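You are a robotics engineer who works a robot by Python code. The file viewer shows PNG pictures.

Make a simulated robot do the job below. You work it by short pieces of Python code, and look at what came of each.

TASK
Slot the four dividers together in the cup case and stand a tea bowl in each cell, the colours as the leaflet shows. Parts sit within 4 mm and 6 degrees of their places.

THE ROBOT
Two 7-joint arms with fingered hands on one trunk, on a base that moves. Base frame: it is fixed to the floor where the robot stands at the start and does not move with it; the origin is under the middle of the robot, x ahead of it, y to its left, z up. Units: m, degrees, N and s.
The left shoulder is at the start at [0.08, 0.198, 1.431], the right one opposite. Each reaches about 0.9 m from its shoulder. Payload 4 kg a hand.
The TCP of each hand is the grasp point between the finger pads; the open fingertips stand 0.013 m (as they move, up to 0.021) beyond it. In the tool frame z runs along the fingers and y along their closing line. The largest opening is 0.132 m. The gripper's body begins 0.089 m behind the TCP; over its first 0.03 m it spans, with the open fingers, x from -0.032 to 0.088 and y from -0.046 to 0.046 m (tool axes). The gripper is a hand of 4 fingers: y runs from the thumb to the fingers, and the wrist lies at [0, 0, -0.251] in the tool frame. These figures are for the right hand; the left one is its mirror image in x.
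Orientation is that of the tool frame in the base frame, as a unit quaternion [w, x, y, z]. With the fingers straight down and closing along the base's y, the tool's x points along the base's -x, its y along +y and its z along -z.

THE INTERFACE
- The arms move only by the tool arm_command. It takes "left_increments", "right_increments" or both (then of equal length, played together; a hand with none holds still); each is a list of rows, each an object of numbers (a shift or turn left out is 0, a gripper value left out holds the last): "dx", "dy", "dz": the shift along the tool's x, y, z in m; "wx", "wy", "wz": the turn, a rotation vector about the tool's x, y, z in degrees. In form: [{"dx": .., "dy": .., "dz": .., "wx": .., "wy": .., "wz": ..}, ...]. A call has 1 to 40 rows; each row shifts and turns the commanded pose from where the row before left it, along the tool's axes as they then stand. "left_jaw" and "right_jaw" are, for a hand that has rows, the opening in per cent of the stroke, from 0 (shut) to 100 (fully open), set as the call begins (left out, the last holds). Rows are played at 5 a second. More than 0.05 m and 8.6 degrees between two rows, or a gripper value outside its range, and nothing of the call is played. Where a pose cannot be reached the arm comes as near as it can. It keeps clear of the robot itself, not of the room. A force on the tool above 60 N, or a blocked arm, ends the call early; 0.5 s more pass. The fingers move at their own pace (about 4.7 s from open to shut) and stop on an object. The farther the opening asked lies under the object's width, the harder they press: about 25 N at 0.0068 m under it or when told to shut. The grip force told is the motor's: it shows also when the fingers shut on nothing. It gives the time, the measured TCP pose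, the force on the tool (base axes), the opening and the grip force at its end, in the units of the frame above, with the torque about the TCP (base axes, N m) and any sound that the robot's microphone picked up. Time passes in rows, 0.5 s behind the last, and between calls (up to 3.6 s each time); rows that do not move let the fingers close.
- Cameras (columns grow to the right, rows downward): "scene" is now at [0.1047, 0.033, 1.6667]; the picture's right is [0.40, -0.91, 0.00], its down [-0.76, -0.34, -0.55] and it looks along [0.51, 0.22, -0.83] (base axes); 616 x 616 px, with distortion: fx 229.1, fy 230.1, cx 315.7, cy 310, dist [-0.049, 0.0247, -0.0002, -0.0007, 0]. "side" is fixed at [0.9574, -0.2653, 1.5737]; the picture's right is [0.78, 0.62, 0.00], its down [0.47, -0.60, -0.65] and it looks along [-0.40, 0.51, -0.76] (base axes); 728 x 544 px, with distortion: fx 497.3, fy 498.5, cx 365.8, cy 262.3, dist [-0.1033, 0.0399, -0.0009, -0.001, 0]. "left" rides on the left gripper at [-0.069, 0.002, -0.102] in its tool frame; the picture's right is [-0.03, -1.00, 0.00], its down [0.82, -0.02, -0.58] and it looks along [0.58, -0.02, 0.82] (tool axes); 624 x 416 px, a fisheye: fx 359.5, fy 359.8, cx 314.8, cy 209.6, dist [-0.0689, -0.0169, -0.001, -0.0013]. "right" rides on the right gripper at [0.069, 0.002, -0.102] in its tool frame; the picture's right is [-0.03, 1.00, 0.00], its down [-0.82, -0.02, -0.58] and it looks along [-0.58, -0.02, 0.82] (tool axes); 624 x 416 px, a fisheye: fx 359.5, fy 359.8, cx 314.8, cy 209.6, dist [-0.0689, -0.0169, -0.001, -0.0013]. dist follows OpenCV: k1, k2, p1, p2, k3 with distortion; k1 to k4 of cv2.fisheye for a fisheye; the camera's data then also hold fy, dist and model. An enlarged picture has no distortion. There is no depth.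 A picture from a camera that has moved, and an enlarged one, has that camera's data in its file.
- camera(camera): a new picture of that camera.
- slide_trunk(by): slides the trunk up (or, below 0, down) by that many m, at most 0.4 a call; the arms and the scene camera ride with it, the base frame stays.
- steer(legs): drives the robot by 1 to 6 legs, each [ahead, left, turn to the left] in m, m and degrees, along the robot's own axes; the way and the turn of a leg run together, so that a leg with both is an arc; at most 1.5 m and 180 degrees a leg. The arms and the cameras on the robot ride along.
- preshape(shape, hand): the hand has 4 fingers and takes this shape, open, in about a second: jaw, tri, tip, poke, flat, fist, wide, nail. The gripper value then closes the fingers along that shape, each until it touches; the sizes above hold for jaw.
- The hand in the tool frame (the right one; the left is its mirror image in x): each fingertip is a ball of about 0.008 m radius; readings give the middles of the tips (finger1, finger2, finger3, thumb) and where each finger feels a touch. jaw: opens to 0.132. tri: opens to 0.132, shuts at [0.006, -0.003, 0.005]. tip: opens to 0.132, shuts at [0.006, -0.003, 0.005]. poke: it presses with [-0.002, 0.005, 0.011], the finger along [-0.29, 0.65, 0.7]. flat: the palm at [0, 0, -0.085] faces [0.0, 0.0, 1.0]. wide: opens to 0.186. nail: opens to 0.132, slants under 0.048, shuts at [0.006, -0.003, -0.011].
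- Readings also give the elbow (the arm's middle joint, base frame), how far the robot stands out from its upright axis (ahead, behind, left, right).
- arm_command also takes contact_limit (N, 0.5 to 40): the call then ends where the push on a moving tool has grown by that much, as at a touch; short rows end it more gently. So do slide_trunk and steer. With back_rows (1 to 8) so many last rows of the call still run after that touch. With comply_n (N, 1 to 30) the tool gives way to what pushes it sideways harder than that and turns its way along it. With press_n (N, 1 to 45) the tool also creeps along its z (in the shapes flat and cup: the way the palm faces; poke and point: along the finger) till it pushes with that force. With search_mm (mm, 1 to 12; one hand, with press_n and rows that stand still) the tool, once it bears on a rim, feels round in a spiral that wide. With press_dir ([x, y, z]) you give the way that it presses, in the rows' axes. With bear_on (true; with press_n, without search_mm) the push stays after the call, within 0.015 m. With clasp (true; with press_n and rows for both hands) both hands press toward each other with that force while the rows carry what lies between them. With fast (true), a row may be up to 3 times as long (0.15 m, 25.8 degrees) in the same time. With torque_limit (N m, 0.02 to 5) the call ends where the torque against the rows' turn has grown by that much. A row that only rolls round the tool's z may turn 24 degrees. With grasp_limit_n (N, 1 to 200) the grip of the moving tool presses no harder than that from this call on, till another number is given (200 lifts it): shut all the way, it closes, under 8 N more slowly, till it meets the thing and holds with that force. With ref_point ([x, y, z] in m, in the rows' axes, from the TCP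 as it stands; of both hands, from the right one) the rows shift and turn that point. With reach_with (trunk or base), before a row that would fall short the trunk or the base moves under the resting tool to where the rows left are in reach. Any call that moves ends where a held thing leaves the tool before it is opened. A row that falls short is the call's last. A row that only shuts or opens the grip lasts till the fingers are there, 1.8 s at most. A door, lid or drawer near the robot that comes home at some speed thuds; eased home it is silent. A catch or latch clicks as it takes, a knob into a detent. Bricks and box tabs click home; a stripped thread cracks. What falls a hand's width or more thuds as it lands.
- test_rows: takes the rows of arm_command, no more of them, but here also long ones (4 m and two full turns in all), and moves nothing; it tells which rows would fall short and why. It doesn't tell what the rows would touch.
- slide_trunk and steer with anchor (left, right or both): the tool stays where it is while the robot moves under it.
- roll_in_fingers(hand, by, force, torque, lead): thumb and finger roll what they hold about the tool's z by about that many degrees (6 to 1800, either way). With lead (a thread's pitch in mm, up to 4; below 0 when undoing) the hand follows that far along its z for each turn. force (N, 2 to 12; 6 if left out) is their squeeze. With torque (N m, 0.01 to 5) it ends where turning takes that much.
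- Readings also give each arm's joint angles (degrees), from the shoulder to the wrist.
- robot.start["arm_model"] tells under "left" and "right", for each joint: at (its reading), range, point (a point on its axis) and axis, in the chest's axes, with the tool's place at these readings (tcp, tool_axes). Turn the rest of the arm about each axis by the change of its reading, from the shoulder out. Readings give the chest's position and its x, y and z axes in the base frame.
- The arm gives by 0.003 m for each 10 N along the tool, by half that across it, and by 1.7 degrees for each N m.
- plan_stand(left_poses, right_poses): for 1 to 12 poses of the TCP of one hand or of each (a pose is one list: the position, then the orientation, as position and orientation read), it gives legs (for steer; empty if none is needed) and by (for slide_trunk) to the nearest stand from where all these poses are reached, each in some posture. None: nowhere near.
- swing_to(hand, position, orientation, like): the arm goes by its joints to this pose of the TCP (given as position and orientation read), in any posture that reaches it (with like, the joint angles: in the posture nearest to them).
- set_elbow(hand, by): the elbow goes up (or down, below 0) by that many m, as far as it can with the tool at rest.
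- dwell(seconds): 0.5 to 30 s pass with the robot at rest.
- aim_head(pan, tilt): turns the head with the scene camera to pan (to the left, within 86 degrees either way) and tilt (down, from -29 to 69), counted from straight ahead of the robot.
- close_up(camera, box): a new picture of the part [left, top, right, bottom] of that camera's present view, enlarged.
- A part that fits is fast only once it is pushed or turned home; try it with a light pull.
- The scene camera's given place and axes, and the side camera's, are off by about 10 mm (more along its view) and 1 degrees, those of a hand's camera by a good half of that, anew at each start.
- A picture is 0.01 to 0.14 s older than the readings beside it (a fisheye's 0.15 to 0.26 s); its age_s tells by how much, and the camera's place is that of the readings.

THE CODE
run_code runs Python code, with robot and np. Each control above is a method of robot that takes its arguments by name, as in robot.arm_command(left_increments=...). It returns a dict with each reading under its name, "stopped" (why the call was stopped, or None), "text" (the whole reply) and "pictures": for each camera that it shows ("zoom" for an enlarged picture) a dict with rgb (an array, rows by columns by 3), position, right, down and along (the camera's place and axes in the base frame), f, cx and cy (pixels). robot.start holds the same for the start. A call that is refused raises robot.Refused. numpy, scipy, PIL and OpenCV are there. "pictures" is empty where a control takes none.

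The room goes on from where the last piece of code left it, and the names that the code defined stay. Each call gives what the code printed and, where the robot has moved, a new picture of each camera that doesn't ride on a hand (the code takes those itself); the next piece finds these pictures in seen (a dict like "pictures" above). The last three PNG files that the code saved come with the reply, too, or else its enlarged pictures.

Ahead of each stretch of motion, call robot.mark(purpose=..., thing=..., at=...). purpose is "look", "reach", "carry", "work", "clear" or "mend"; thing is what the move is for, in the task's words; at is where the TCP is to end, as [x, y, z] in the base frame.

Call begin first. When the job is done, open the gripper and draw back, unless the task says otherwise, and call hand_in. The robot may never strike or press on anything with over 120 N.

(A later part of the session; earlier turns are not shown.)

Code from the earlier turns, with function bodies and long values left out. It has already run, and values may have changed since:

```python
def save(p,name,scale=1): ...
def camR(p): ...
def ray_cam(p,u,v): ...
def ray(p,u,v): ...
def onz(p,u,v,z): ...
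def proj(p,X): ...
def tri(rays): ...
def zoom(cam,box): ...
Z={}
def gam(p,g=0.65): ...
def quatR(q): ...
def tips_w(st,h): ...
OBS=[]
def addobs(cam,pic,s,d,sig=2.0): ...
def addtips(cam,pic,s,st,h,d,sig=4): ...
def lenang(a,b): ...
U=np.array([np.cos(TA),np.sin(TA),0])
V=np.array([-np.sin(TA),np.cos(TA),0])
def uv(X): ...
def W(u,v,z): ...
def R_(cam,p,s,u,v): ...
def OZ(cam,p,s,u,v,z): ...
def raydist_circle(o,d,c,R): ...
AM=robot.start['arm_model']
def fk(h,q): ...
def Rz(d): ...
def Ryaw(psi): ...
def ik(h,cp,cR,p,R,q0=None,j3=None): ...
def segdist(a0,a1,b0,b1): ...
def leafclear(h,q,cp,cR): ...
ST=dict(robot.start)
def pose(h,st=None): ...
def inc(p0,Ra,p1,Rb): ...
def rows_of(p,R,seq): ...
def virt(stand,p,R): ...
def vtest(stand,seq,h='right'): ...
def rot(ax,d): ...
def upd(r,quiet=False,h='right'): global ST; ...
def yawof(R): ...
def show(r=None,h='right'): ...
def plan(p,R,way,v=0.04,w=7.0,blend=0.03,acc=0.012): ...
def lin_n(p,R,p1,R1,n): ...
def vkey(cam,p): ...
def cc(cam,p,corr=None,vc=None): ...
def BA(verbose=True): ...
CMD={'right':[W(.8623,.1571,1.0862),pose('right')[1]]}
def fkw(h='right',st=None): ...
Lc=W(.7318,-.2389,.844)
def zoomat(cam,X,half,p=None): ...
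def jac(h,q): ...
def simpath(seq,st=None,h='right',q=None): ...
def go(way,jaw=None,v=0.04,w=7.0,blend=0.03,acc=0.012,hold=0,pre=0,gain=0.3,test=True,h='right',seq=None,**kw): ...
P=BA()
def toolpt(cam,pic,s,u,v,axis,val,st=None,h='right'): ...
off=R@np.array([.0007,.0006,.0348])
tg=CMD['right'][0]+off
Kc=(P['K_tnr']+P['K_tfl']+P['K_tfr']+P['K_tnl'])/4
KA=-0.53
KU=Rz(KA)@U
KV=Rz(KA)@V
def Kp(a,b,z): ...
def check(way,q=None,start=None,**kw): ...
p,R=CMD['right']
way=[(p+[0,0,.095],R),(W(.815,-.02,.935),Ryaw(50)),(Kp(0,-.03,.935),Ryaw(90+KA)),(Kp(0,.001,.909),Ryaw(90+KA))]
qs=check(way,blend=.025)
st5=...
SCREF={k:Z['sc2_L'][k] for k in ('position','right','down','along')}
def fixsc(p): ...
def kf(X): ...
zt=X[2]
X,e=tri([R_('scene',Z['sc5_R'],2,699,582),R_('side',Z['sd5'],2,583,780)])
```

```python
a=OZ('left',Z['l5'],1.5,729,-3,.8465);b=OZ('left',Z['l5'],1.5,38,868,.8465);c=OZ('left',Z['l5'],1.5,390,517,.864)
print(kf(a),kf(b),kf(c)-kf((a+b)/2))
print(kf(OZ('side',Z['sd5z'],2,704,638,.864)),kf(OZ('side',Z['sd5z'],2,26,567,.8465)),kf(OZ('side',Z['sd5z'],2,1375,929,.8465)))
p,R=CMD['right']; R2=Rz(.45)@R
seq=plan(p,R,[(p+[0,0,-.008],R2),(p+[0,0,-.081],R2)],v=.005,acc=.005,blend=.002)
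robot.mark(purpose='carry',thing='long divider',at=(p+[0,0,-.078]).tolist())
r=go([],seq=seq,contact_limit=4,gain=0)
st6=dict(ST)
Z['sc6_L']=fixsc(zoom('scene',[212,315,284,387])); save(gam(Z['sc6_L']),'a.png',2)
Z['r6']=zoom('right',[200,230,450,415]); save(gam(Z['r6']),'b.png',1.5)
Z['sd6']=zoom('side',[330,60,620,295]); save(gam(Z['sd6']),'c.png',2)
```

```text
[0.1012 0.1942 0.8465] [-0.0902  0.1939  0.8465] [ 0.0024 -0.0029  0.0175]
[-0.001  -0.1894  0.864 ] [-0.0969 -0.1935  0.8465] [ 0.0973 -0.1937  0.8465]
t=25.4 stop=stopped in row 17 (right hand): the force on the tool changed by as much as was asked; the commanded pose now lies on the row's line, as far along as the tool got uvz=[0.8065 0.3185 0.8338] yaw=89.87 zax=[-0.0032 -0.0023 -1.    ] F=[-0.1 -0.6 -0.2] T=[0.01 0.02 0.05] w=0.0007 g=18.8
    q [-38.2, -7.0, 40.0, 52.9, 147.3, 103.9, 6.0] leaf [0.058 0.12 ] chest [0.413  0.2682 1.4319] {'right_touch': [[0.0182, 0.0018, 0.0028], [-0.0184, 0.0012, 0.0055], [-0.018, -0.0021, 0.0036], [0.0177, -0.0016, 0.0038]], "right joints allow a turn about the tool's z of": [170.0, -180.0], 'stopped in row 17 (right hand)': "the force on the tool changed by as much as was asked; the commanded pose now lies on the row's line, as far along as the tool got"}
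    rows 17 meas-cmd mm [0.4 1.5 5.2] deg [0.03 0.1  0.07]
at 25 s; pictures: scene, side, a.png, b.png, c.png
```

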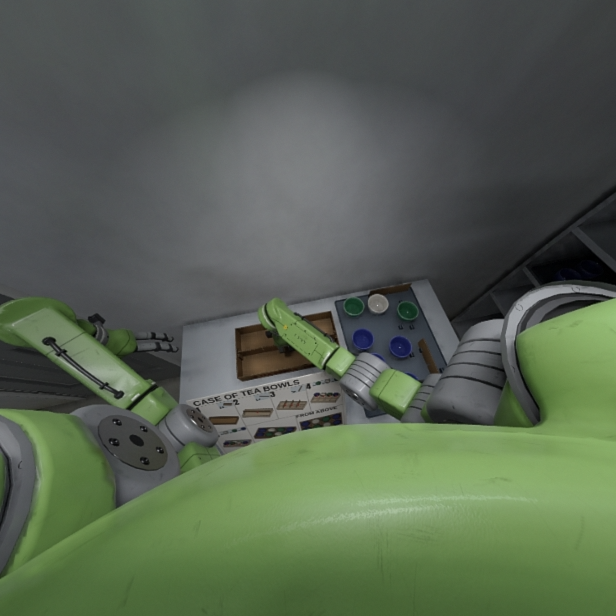

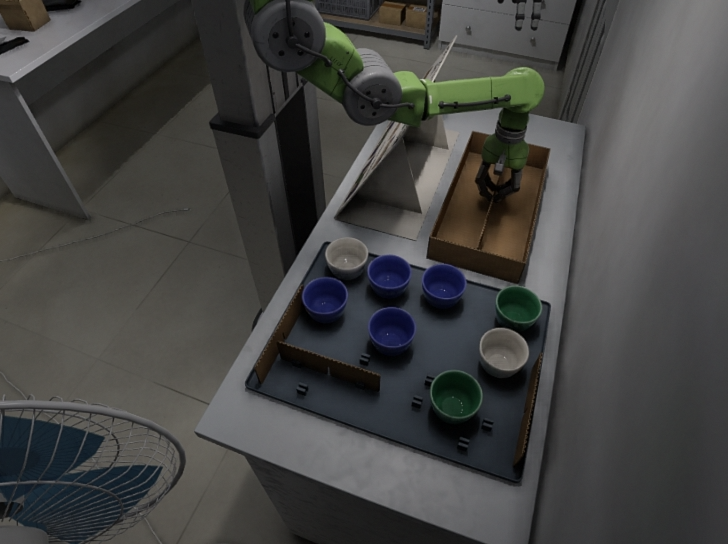

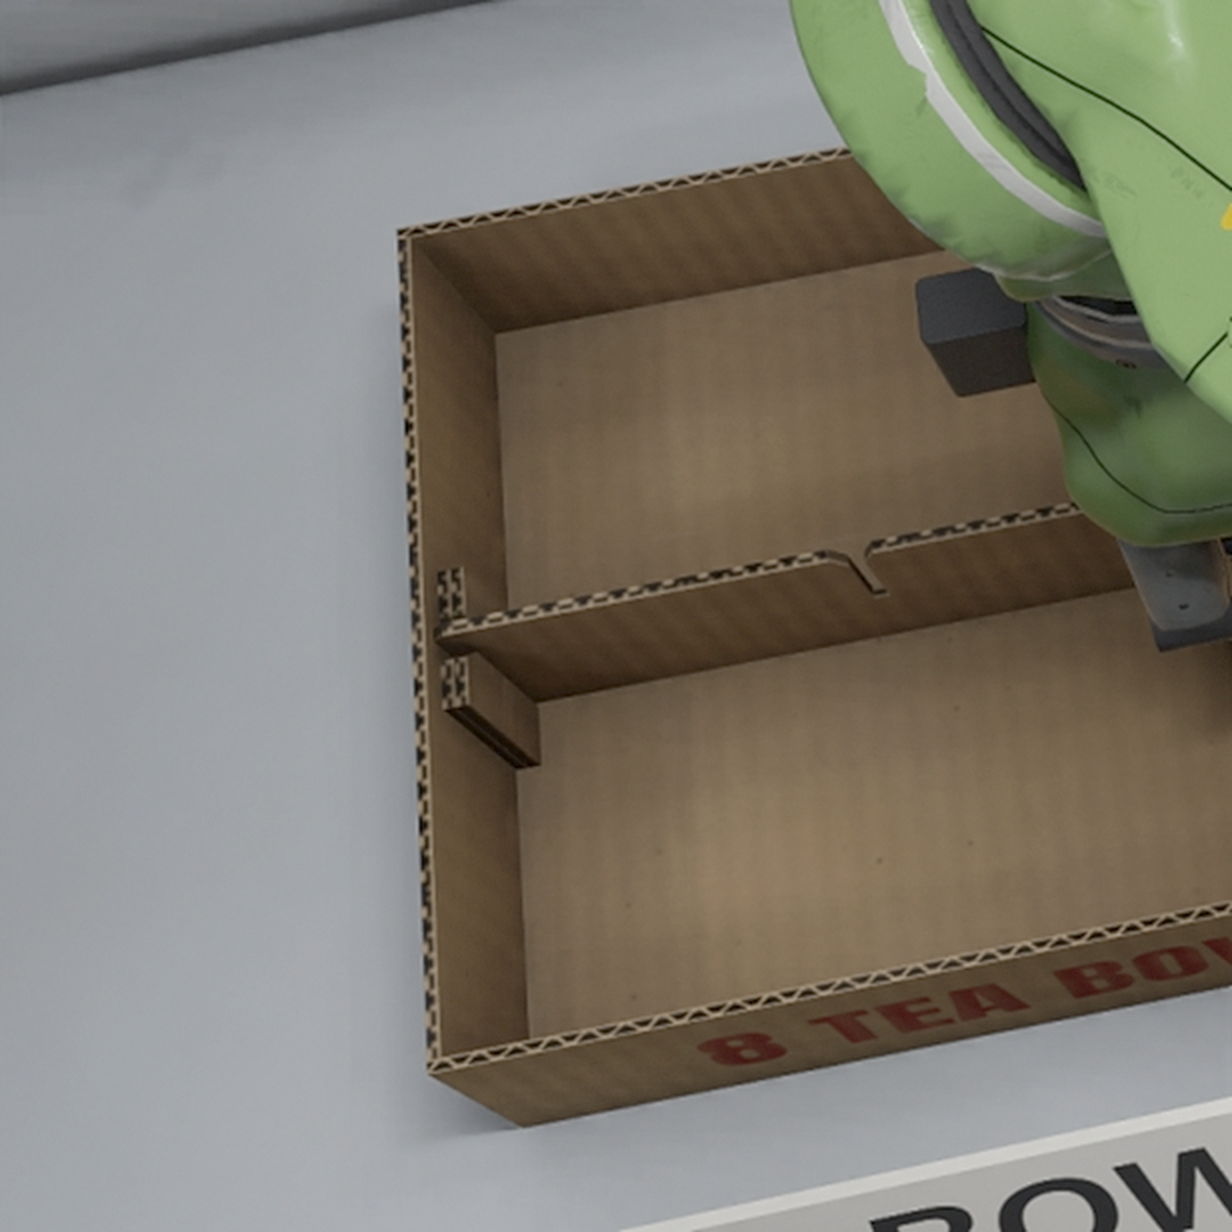

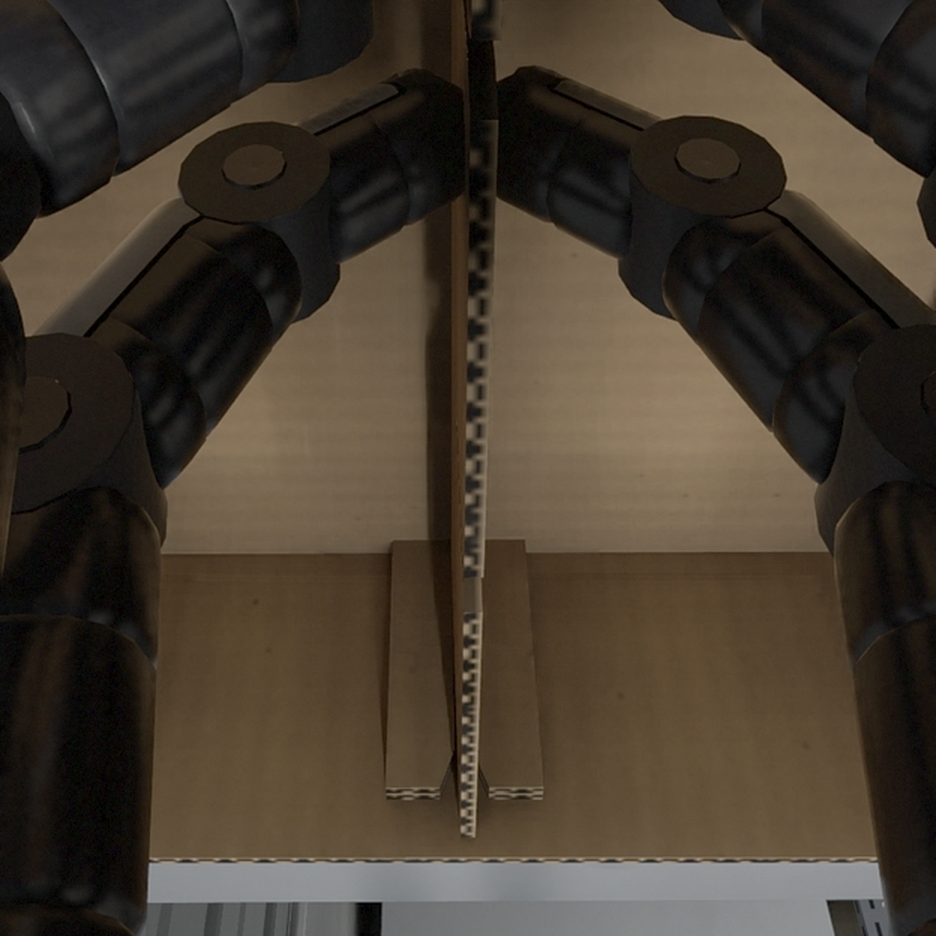

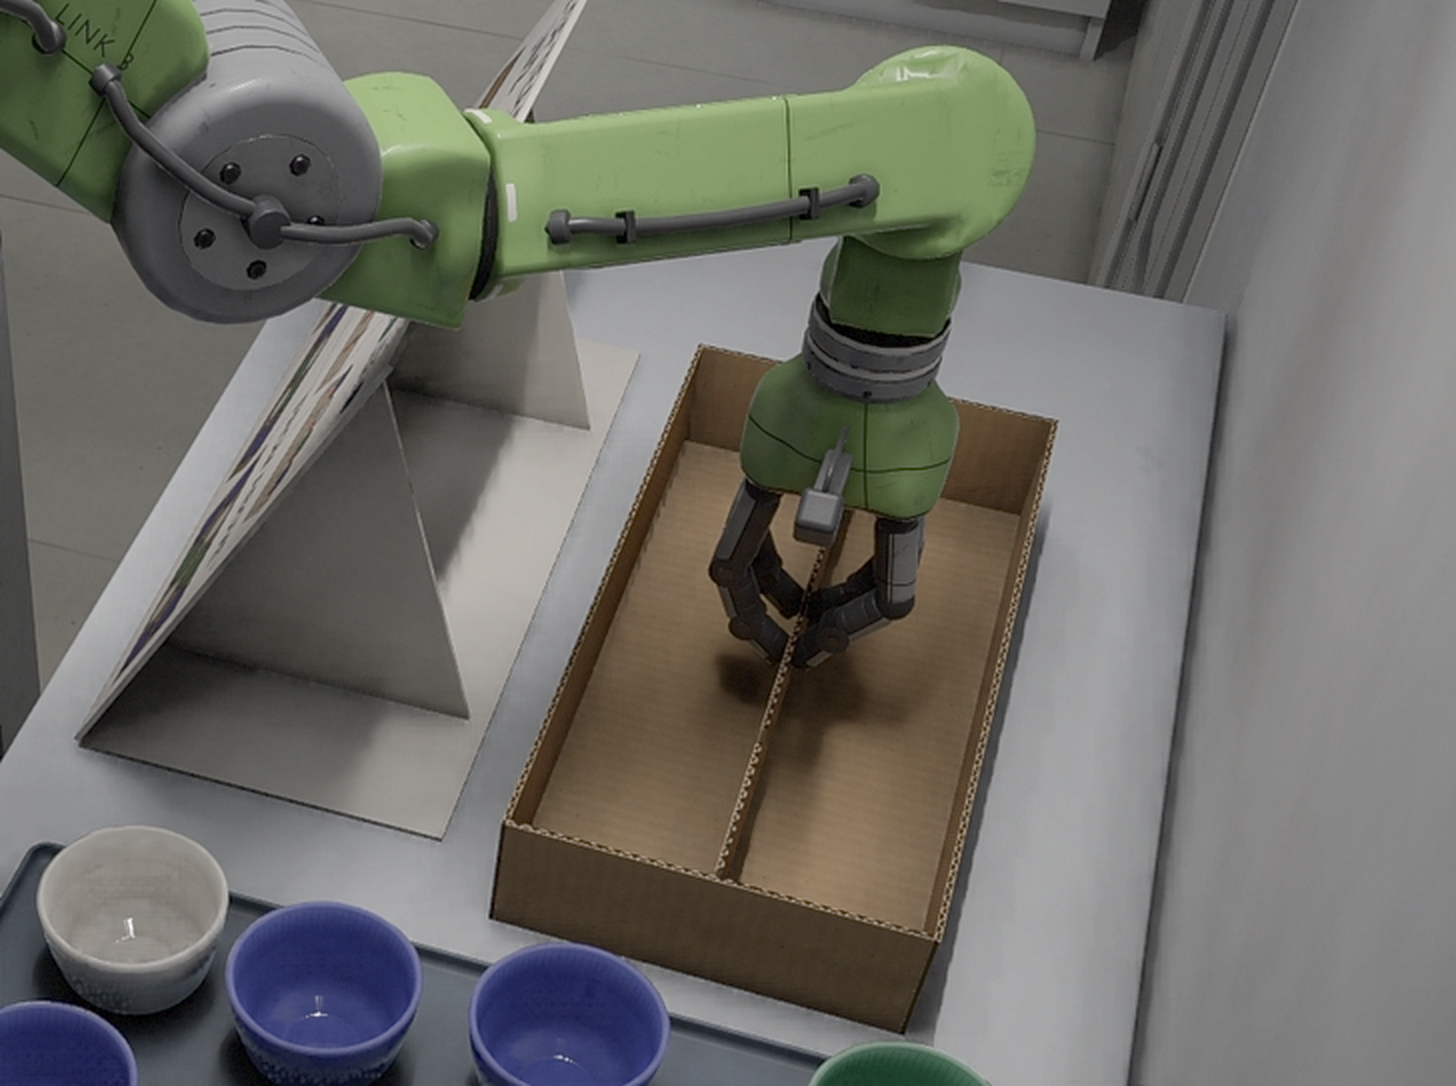

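```python
def link4(st):
    cp=np.array(st['chest position']); cR=np.array(st['chest axes']).T
    return link4q(st['right_joint angles'],cp,cR)
def link4q(q,cp,cR):
    a,b,pts,Rs=fk('right',q)
    o=cp+cR@pts[4]; x=cR@Rs[3][0]@np.array(AM['right']['axis'][4]); y=-cR@Rs[3][0]@np.array(AM['right']['axis'][3]); return o,np.array([x,y,np.cross(x,y)]).T
def inl4(st,rr,axis,val):
    o,R=link4(st); a=R.T@(rr[0]-o); d=R.T@rr[1]; return a+d*(val-a[axis])/d[axis]
for val in (-.015,-.01,0):
    print(val,inl4(st6,R_('side',Z['sd6'],2,460,328),0,val),[inl4(st5,R_('scene',Z['sc5_R'],2,*p),0,val) for p in [(850,785),(570,1130),(523,1190)]])
for val in (-.035,-.03): print(inl4(st6,R_('side',Z['sd6'],2,460,328),1,val),inl4(st6,R_('side',Z['sd6'],2,320,297),1,val))
o,R=link4(st6); print('leaf edge in link4',[R.T@(P['F_tr']+V*s-o) for s in (0,.03,.06)], 'elbow',R.T@(st6['right_elbow']-o))
print('leaf px',proj(cc('side',Z['sd6']),[P['F_tr'],P['F_base']])*2)
Z['l6']=zoomat('left',Kp(0,.188,.86),60)
print(kf(OZ('scene',Z['sc6_L'],2,445,630,.8435)),kf(OZ('scene',Z['sc6_L'],2,540,702,.7845)),kf(OZ('scene',Z['sc6_L'],2,396,229,.8465)),kf(OZ('scene',Z['sc6_L'],2,427,1074,.8465)))
Z['sd6z']=zoomat('side',Kp(0,-.15,.84),58); save(gam(Z['sd6z']),'a.png',2)
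Z['l6w']=zoomat('left',W(.63,.22,1.05),70); save(gam(Z['l6w']),'b.png',1.5)
```

```text
-0.015 [-0.015  -0.0504 -0.0173] [array([-0.015 ,  0.8071,  2.6083]), array([-0.015 ,  0.5405,  2.5105]), array([-0.015 ,  0.5204,  2.6088])]
-0.01 [-0.01   -0.0409 -0.0242] [array([-0.01  ,  0.5194,  1.723 ]), array([-0.01  ,  0.3666,  1.667 ]), array([-0.01  ,  0.3551,  1.7234])]
0 [ 0.     -0.0218 -0.038 ] [array([ 0.    , -0.056 , -0.0474]), array([ 0.    ,  0.0189, -0.02  ]), array([ 0.    ,  0.0246, -0.0476])]
[-0.0069 -0.035  -0.0284] [-0.0665 -0.035  -0.0066]
[-0.0043 -0.03   -0.032 ] [-0.0643 -0.03   -0.01  ]
leaf edge in link4 [array([-0.0238, -0.0123, -0.0581]), array([-0.0052,  0.0112, -0.0567]), array([ 0.0133,  0.0347, -0.0554])] elbow [-0.098  -0.0029  0.0362]
leaf px [[388.0577 365.2807]
 [440.8967 836.847 ]]
[0.0014 0.1877 0.8435] [0.0007 0.1844 0.7845] [0.0989 0.1939 0.8465] [-0.0953  0.1945  0.8465]
at 25 s; pictures: a.png, b.png
```

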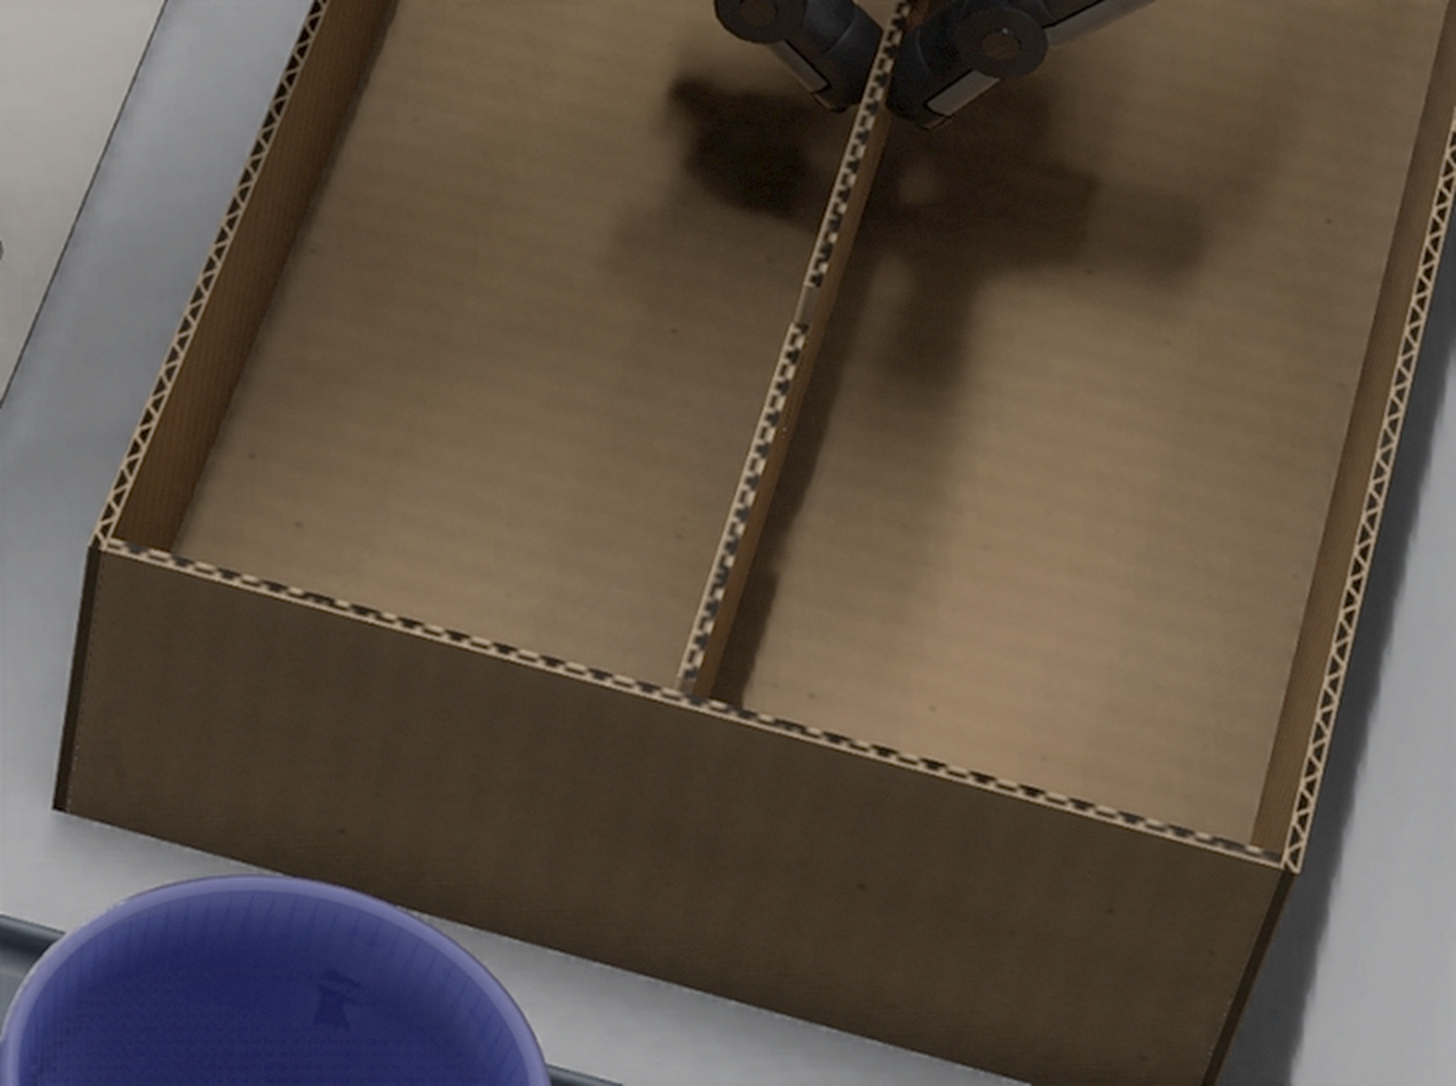

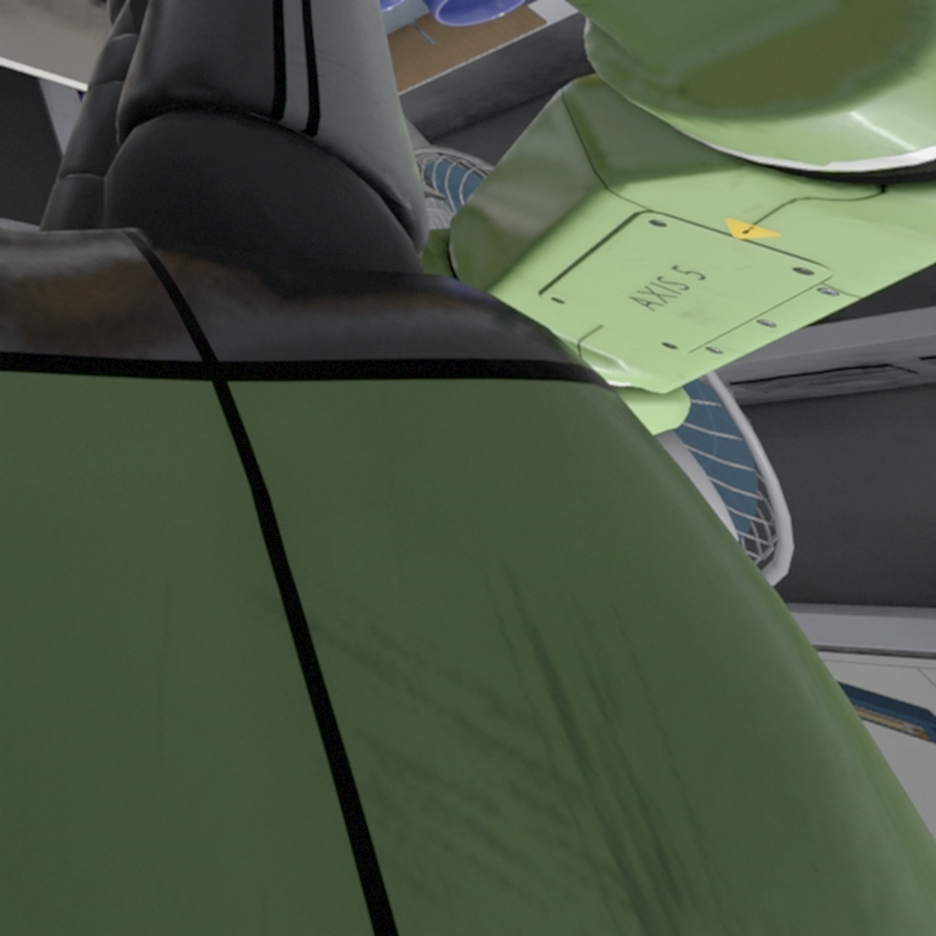

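```python
Bc=(P['B_tn']+P['B_tf'])/2; Ac=(P['A_tl']+P['A_tr'])/2; Cc=(P['C_tl']+P['C_tr'])/2
def atz(X,z): return np.r_[X[:2],z]
p,R=CMD['right']
robot.mark(purpose='clear',thing='long divider',at=(p+[0,0,.035]).tolist())
r=go([(p+[0,0,.035],R)],jaw=0.02,pre=2)
p,R=CMD['right']
way=[(p+[0,0,.035]-V*.03,R),(W(.79,-.02,.905),Ryaw(45)),(atz(Bc,.90),Ryaw(0.1)),(atz(Bc,.836),Ryaw(0.1))]
qs=check(way,blend=.03)
if qs[:,1].min()>-41:
    robot.mark(purpose='reach',thing='short divider',at=atz(Bc,.836).tolist())
    r=go(way,blend=.03,acc=.009,gain=.5)
    st7=dict(ST)
    Z['r7']=zoom('right',[165,0,465,300]); save(gam(Z['r7']),'b.png',1.5)
    Z['r7f']=zoom('right',[230,240,400,400]); save(gam(Z['r7f']),'c.png',1.5)
    Z['sc7']=fixsc(zoom('scene',[228,285,348,405])); save(gam(Z['sc7']),'a.png',2)
```

```text
t=28.5 stop=None uvz=[0.8068 0.3167 0.8721] yaw=89.87 zax=[-0.0016 -0.0012 -1.    ] F=[-0.3  0.3  0.5] T=[0. 0. 0.] w=0.0204 g=0.0
    q [-38.1, -10.7, 45.9, 56.2, 143.4, 111.8, 2.0] leaf [0.074 0.13 ] chest [0.4135 0.266  1.4327] {"right joints allow a turn about the tool's z of": [170.0, -180.0]}
    rows 6 meas-cmd mm [ 0.2 -1.9  3.3] deg [ 0.07 -0.09  0.  ]
min [-38. -42.  47.  57. 139. 105. -13.] max [ 64. -12.  59.  80. 147. 120.   1.] end [ 64. -33.  48.  71. 147. 105.  -7.] leaf [0.076 0.132] n 20
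at 29 s; pictures: scene, side
```

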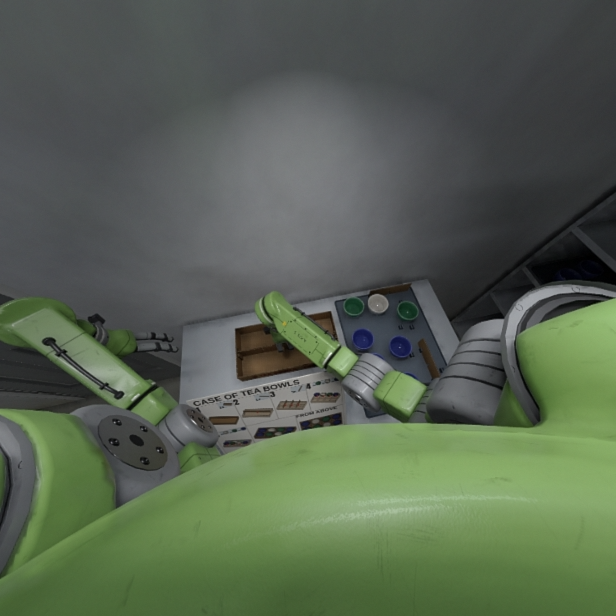

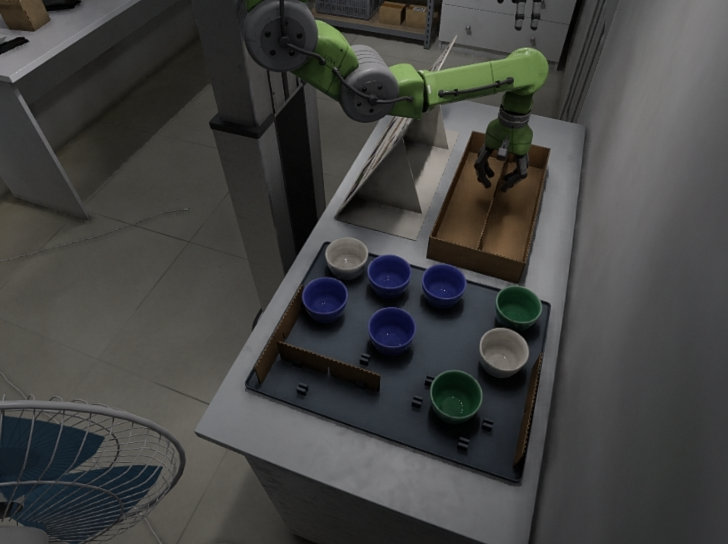

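```python
way=[(p+[0,0,.03]-V*.04,R),(W(.825,-.04,.90),Ryaw(42)),(atz(Bc,.90),Ryaw(0.1)),(atz(Bc,.837),Ryaw(0.1))]
qs=check(way,blend=.035)
assert qs[:,1].min()>-40.5
robot.mark(purpose='reach',thing='short divider',at=atz(Bc,.836).tolist())
r=go(way,blend=.035,acc=.009,gain=.5)
st7=dict(ST)
Z['r7']=zoom('right',[165,0,465,300]); save(gam(Z['r7']),'b.png',1.5)
Z['r7f']=zoom('right',[230,240,400,400]); save(gam(Z['r7f']),'c.png',1.5)
Z['sc7']=fixsc(zoom('scene',[228,285,348,405])); save(gam(Z['sc7']),'a.png',2)
```

```text
min [-38. -40.  47.  57. 140. 105. -13.] max [ 64. -12.  58.  77. 147. 119.   1.] end [ 64. -33.  48.  71. 147. 105.  -7.] leaf [0.075 0.132] n 21
t=34.0 stop=None uvz=[ 0.6224 -0.196   0.8363] yaw=0.10 zax=[ 0.0023  0.0017 -1.    ] F=[-0.2  0.4 -0.2] T=[0.   0.   0.02] w=0.0204 g=0.1
    q [64.2, -32.1, 47.7, 71.8, 146.8, 105.8, -7.5] leaf [0.21  0.194] chest [0.4112 0.2655 1.4327] {"right joints allow a turn about the tool's z of": [180.0, -170.0]}
    rows 22 meas-cmd mm [ 0.3 -1.7 -0.7] deg [ 0.1  -0.13  0.  ]
at 34 s; pictures: scene, side, b.png, c.png, a.png
```

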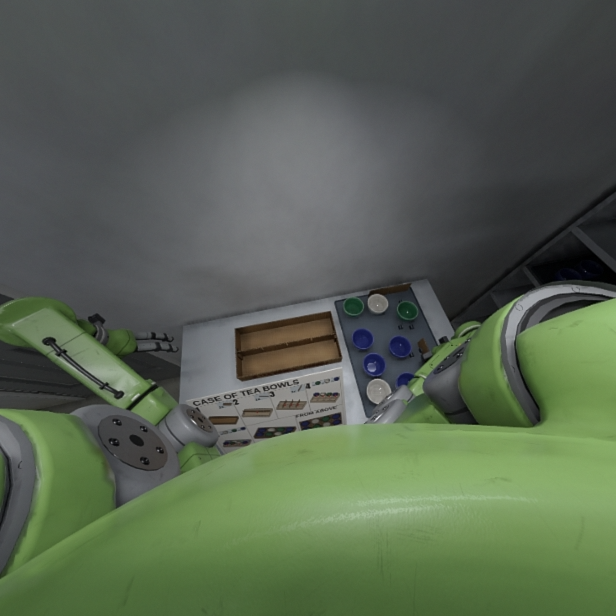

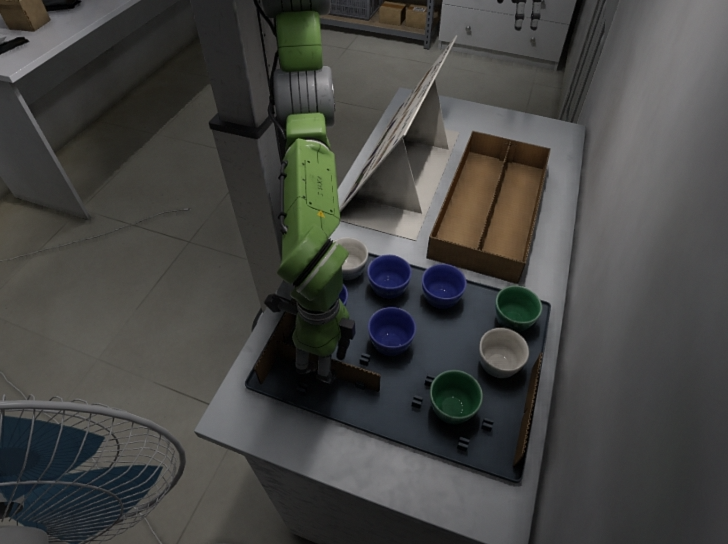

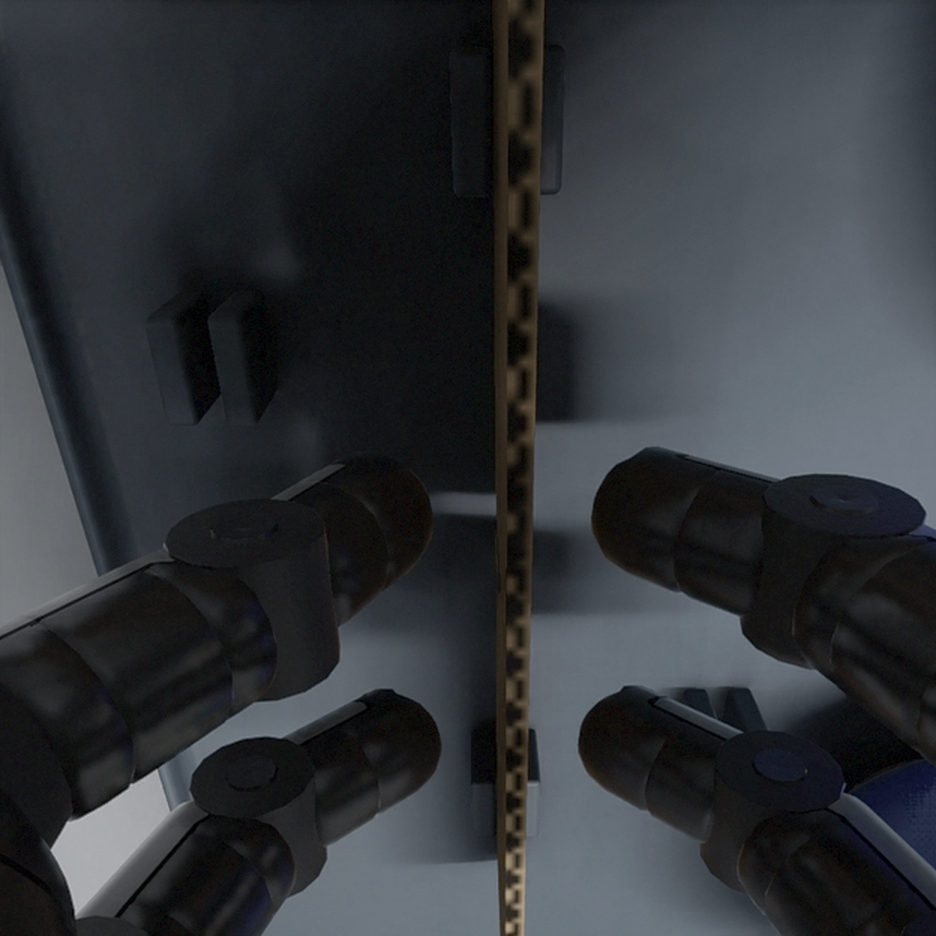

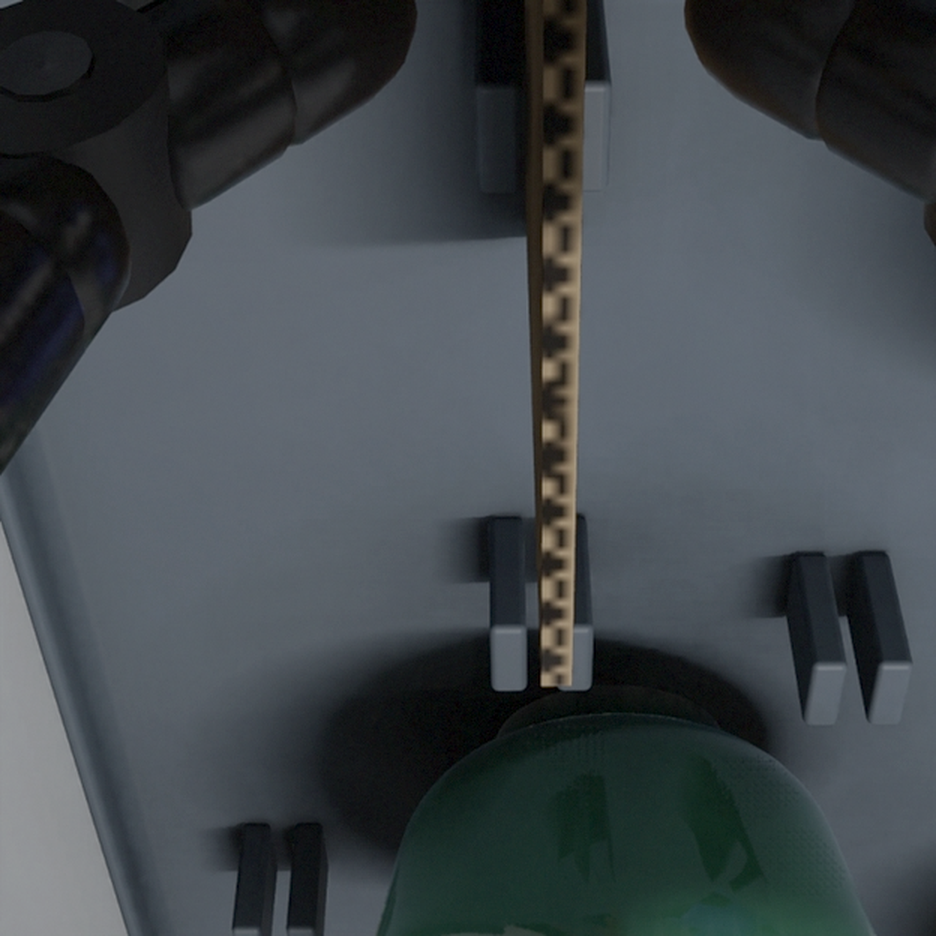

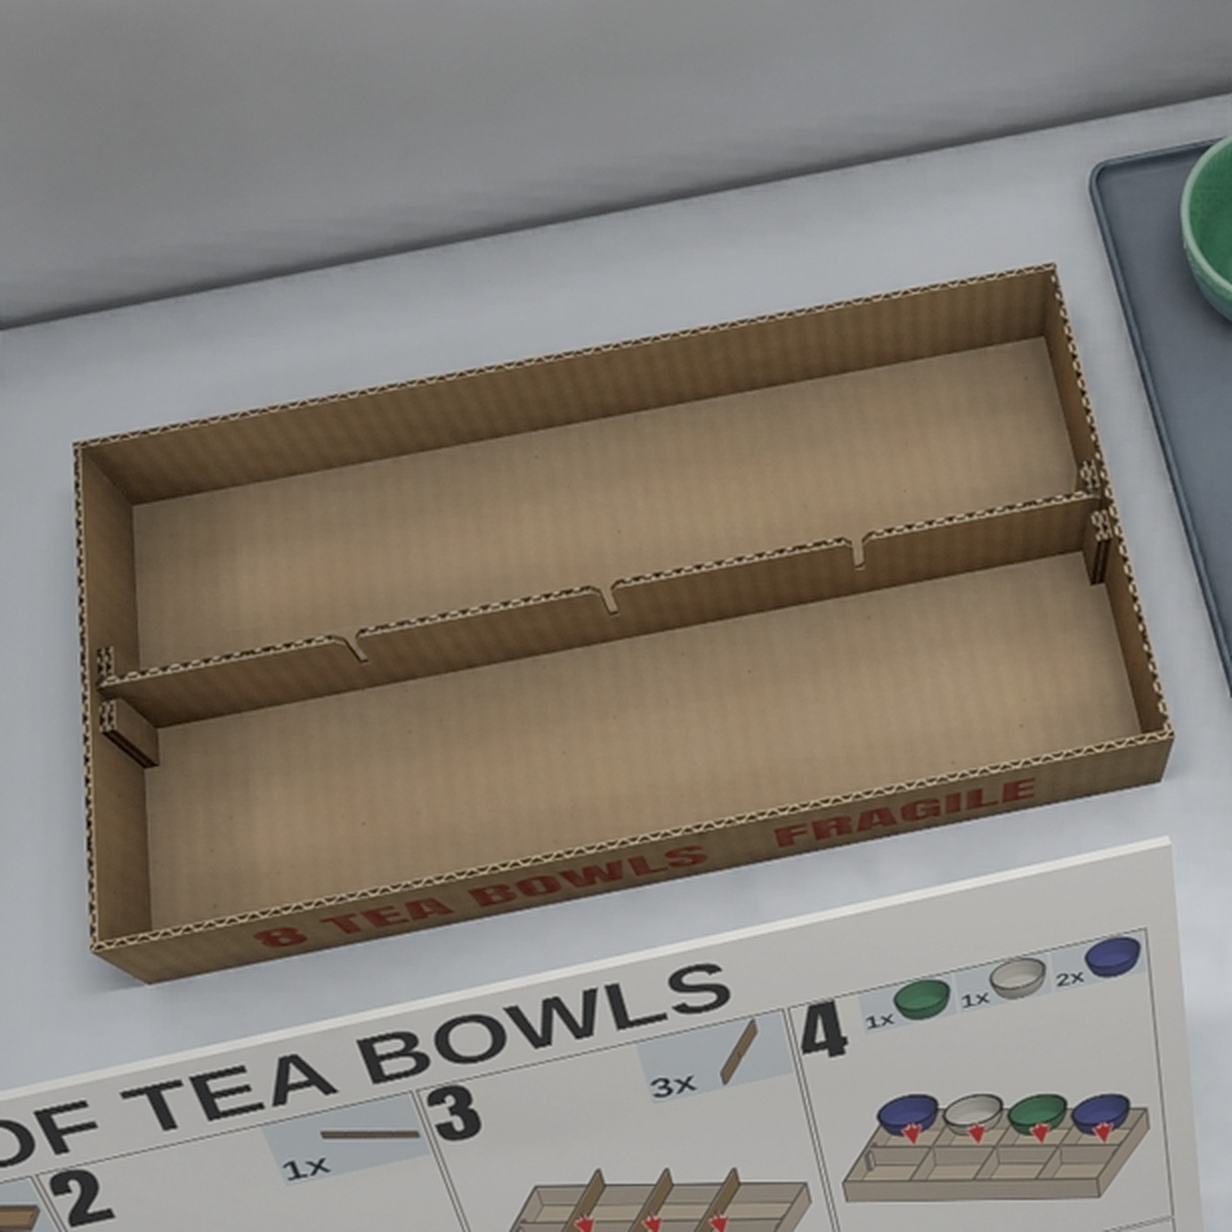

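```python
def setcase(pic,s,fl,fr,nr,nl):
    global Kc,KA,KU,KV
    Q=[OZ('scene',pic,s,*x,.8465) for x in (fl,fr,nr,nl)]
    Kc=np.mean(Q,0); d=uv(Q[0]+Q[3]-Q[1]-Q[2]); KA=np.degrees(np.arctan2(-d[0],d[1])); KU=Rz(KA)@U; KV=Rz(KA)@V
    print('case',uv(Kc),round(KA,2),[kf(q)[:2] for q in Q])
setcase(Z['sc7'],2,(73,442),(1054,263),(1174,737),(91,950))
print([kf(OZ('scene',Z['sc7'],2,*x,.8145)) for x in [(363,659),(614,611),(860,566)]])
print('B far end in tool',toolpt('right',Z['r7f'],1.5,556,686,2,-.008))
r=go([],jaw=0,hold=2,gain=0)
assert 'right_touch' in r and len(r['right_touch'])==4
p,R=CMD['right']
way=[(p+[0,0,.09],R),(W(.825,-.06,.925),Ryaw(0)),(Kp(0.012,-.2,.925),Ryaw(0)),(Kp(0,-.025,.925),Ryaw(KA)),(Kp(0,0,.905),Ryaw(KA))]
qs=check(way,blend=.025); check(way+[(Kp(0,0,.833),Ryaw(KA))],blend=.025)
```

```text
case [0.808  0.3179 0.8465] -0.8 [array([0.0968, 0.1929]), array([ 0.097 , -0.1926]), array([-0.097, -0.193]), array([-0.0968,  0.1928])]
[array([0.0001, 0.097 , 0.8145]), array([0.0002, 0.0005, 0.8145]), array([-0.0005, -0.0954,  0.8145])]
B far end in tool [-0.0927  0.0005 -0.008 ]
t=35.6 stop=None uvz=[ 0.6219 -0.1953  0.8358] yaw=0.10 zax=[ 0.0023  0.0017 -1.    ] F=[-0.3 -0.4  0.2] T=[-0.01  0.03  0.04] w=0.0 g=17.8
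    q [64.1, -32.0, 47.6, 71.7, 146.8, 105.7, -7.4] leaf [0.21  0.194] chest [0.4112 0.2652 1.4327] {'left_mean force': [0.18, 0.17, -0.08], 'right_mean force': [-0.22, -0.28, 0.02], 'right_touch': [[0.0177, 0.0032, 0.0046], [-0.0183, 0.0024, 0.0045], [-0.0178, 0.0005, 0.0049], [0.0179, 0.0, 0.0056]], "right joints allow a turn about the tool's z of": [180.0, -170.0]}
    rows 2 meas-cmd mm [-0.4 -0.1 -0.9] deg [ 0.03 -0.04  0.  ]
min [-38. -40.  39.  68. 133. 107. -15.] max [ 64.  -7.  61.  80. 146. 130.  86.] end [-38.  -7.  39.  68. 137. 124.  86.] leaf [0.079 0.122] n 22
min [-38. -40.  27.  62. 133. 107. -14.] max [ 64.  -2.  61.  80. 146. 130.  95.] end [-38.  -2.  27.  62. 146. 107.  95.] leaf [0.048 0.11 ] n 23
at 36 s; pictures: scene, side
```

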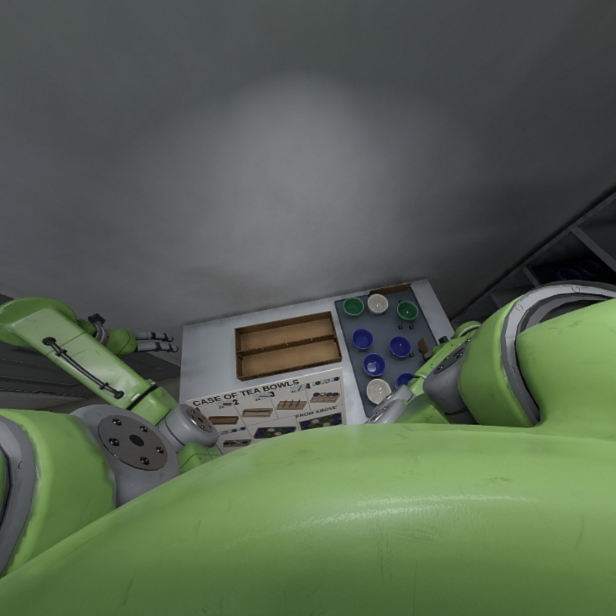

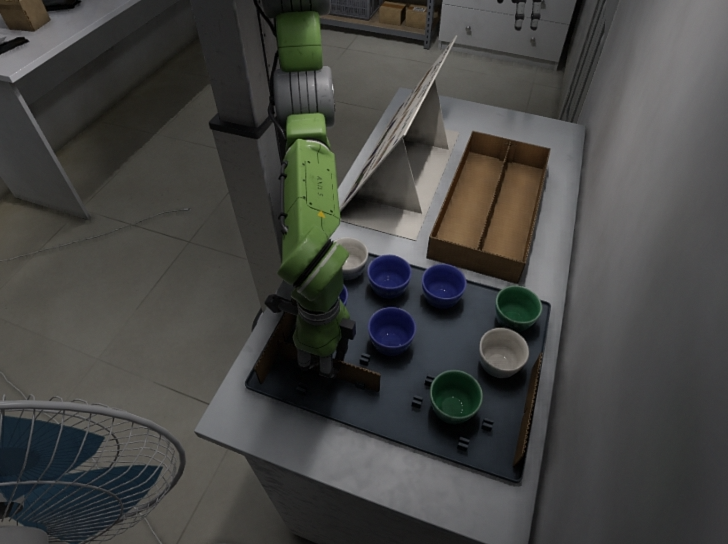

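```python
robot.mark(purpose='carry',thing='short divider',at=Kp(0,0,.833).tolist())
r=go(way,blend=.025,acc=.009,gain=.5)
r=upd(robot.set_elbow(hand='right',by=0.05))
st8=dict(ST)
def lookslot(tag,b):
    Z['sd'+tag]=zoomat('side',Kp(0,b,.875),62); save(gam(Z['sd'+tag]),'a.png',2)
    Z['sc'+tag]=fixsc(zoomat('scene',Kp(0,b,.87),40)); save(gam(Z['sc'+tag]),'b.png',2)
    Z['r'+tag]=zoom('right',[140,0,490,370]); save(gam(Z['r'+tag]),'c.png',2)
lookslot('8',0)
```

```text
t=40.8 stop=None uvz=[0.8079 0.3187 0.9046] yaw=-0.95 zax=[-0.002   0.0003 -1.    ] F=[ 0.2 -0.1  0.7] T=[ 0.01 -0.03 -0.01] w=0.0 g=18.1
    q [-38.0, -7.2, 37.8, 69.5, 136.6, 124.4, 85.7] leaf [0.079 0.122] chest [0.412  0.2671 1.4334] {'right_touch': [[0.0183, 0.0028, 0.0041], [-0.0178, 0.0023, 0.0048], [-0.0183, -0.0003, 0.0037], [0.0182, 0.001, 0.0054]], "right joints allow a turn about the tool's z of": [90.0, -270.0]}
    rows 23 meas-cmd mm [-0.1  0.8 -0.4] deg [ 0.02  0.11 -0.15]
t=42.0 stop=None uvz=[0.8075 0.3188 0.9042] yaw=-0.95 zax=[-0.002   0.0003 -1.    ] F=[ 0.5 -0.7  0.1] T=[-0.   -0.01  0.01] w=0.0 g=18.0
    q [-38.0, -18.2, 65.8, 43.6, 144.0, 111.1, 93.1] leaf [0.109 0.161] chest [0.4122 0.2671 1.4334] {'right_touch': [[0.0181, 0.0028, 0.004], [-0.018, 0.0029, 0.0043], [-0.0181, -0.0006, 0.0038], [0.0181, 0.0, 0.0042]]}
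at 42 s; pictures: scene, side, a.png, b.png, c.png
```

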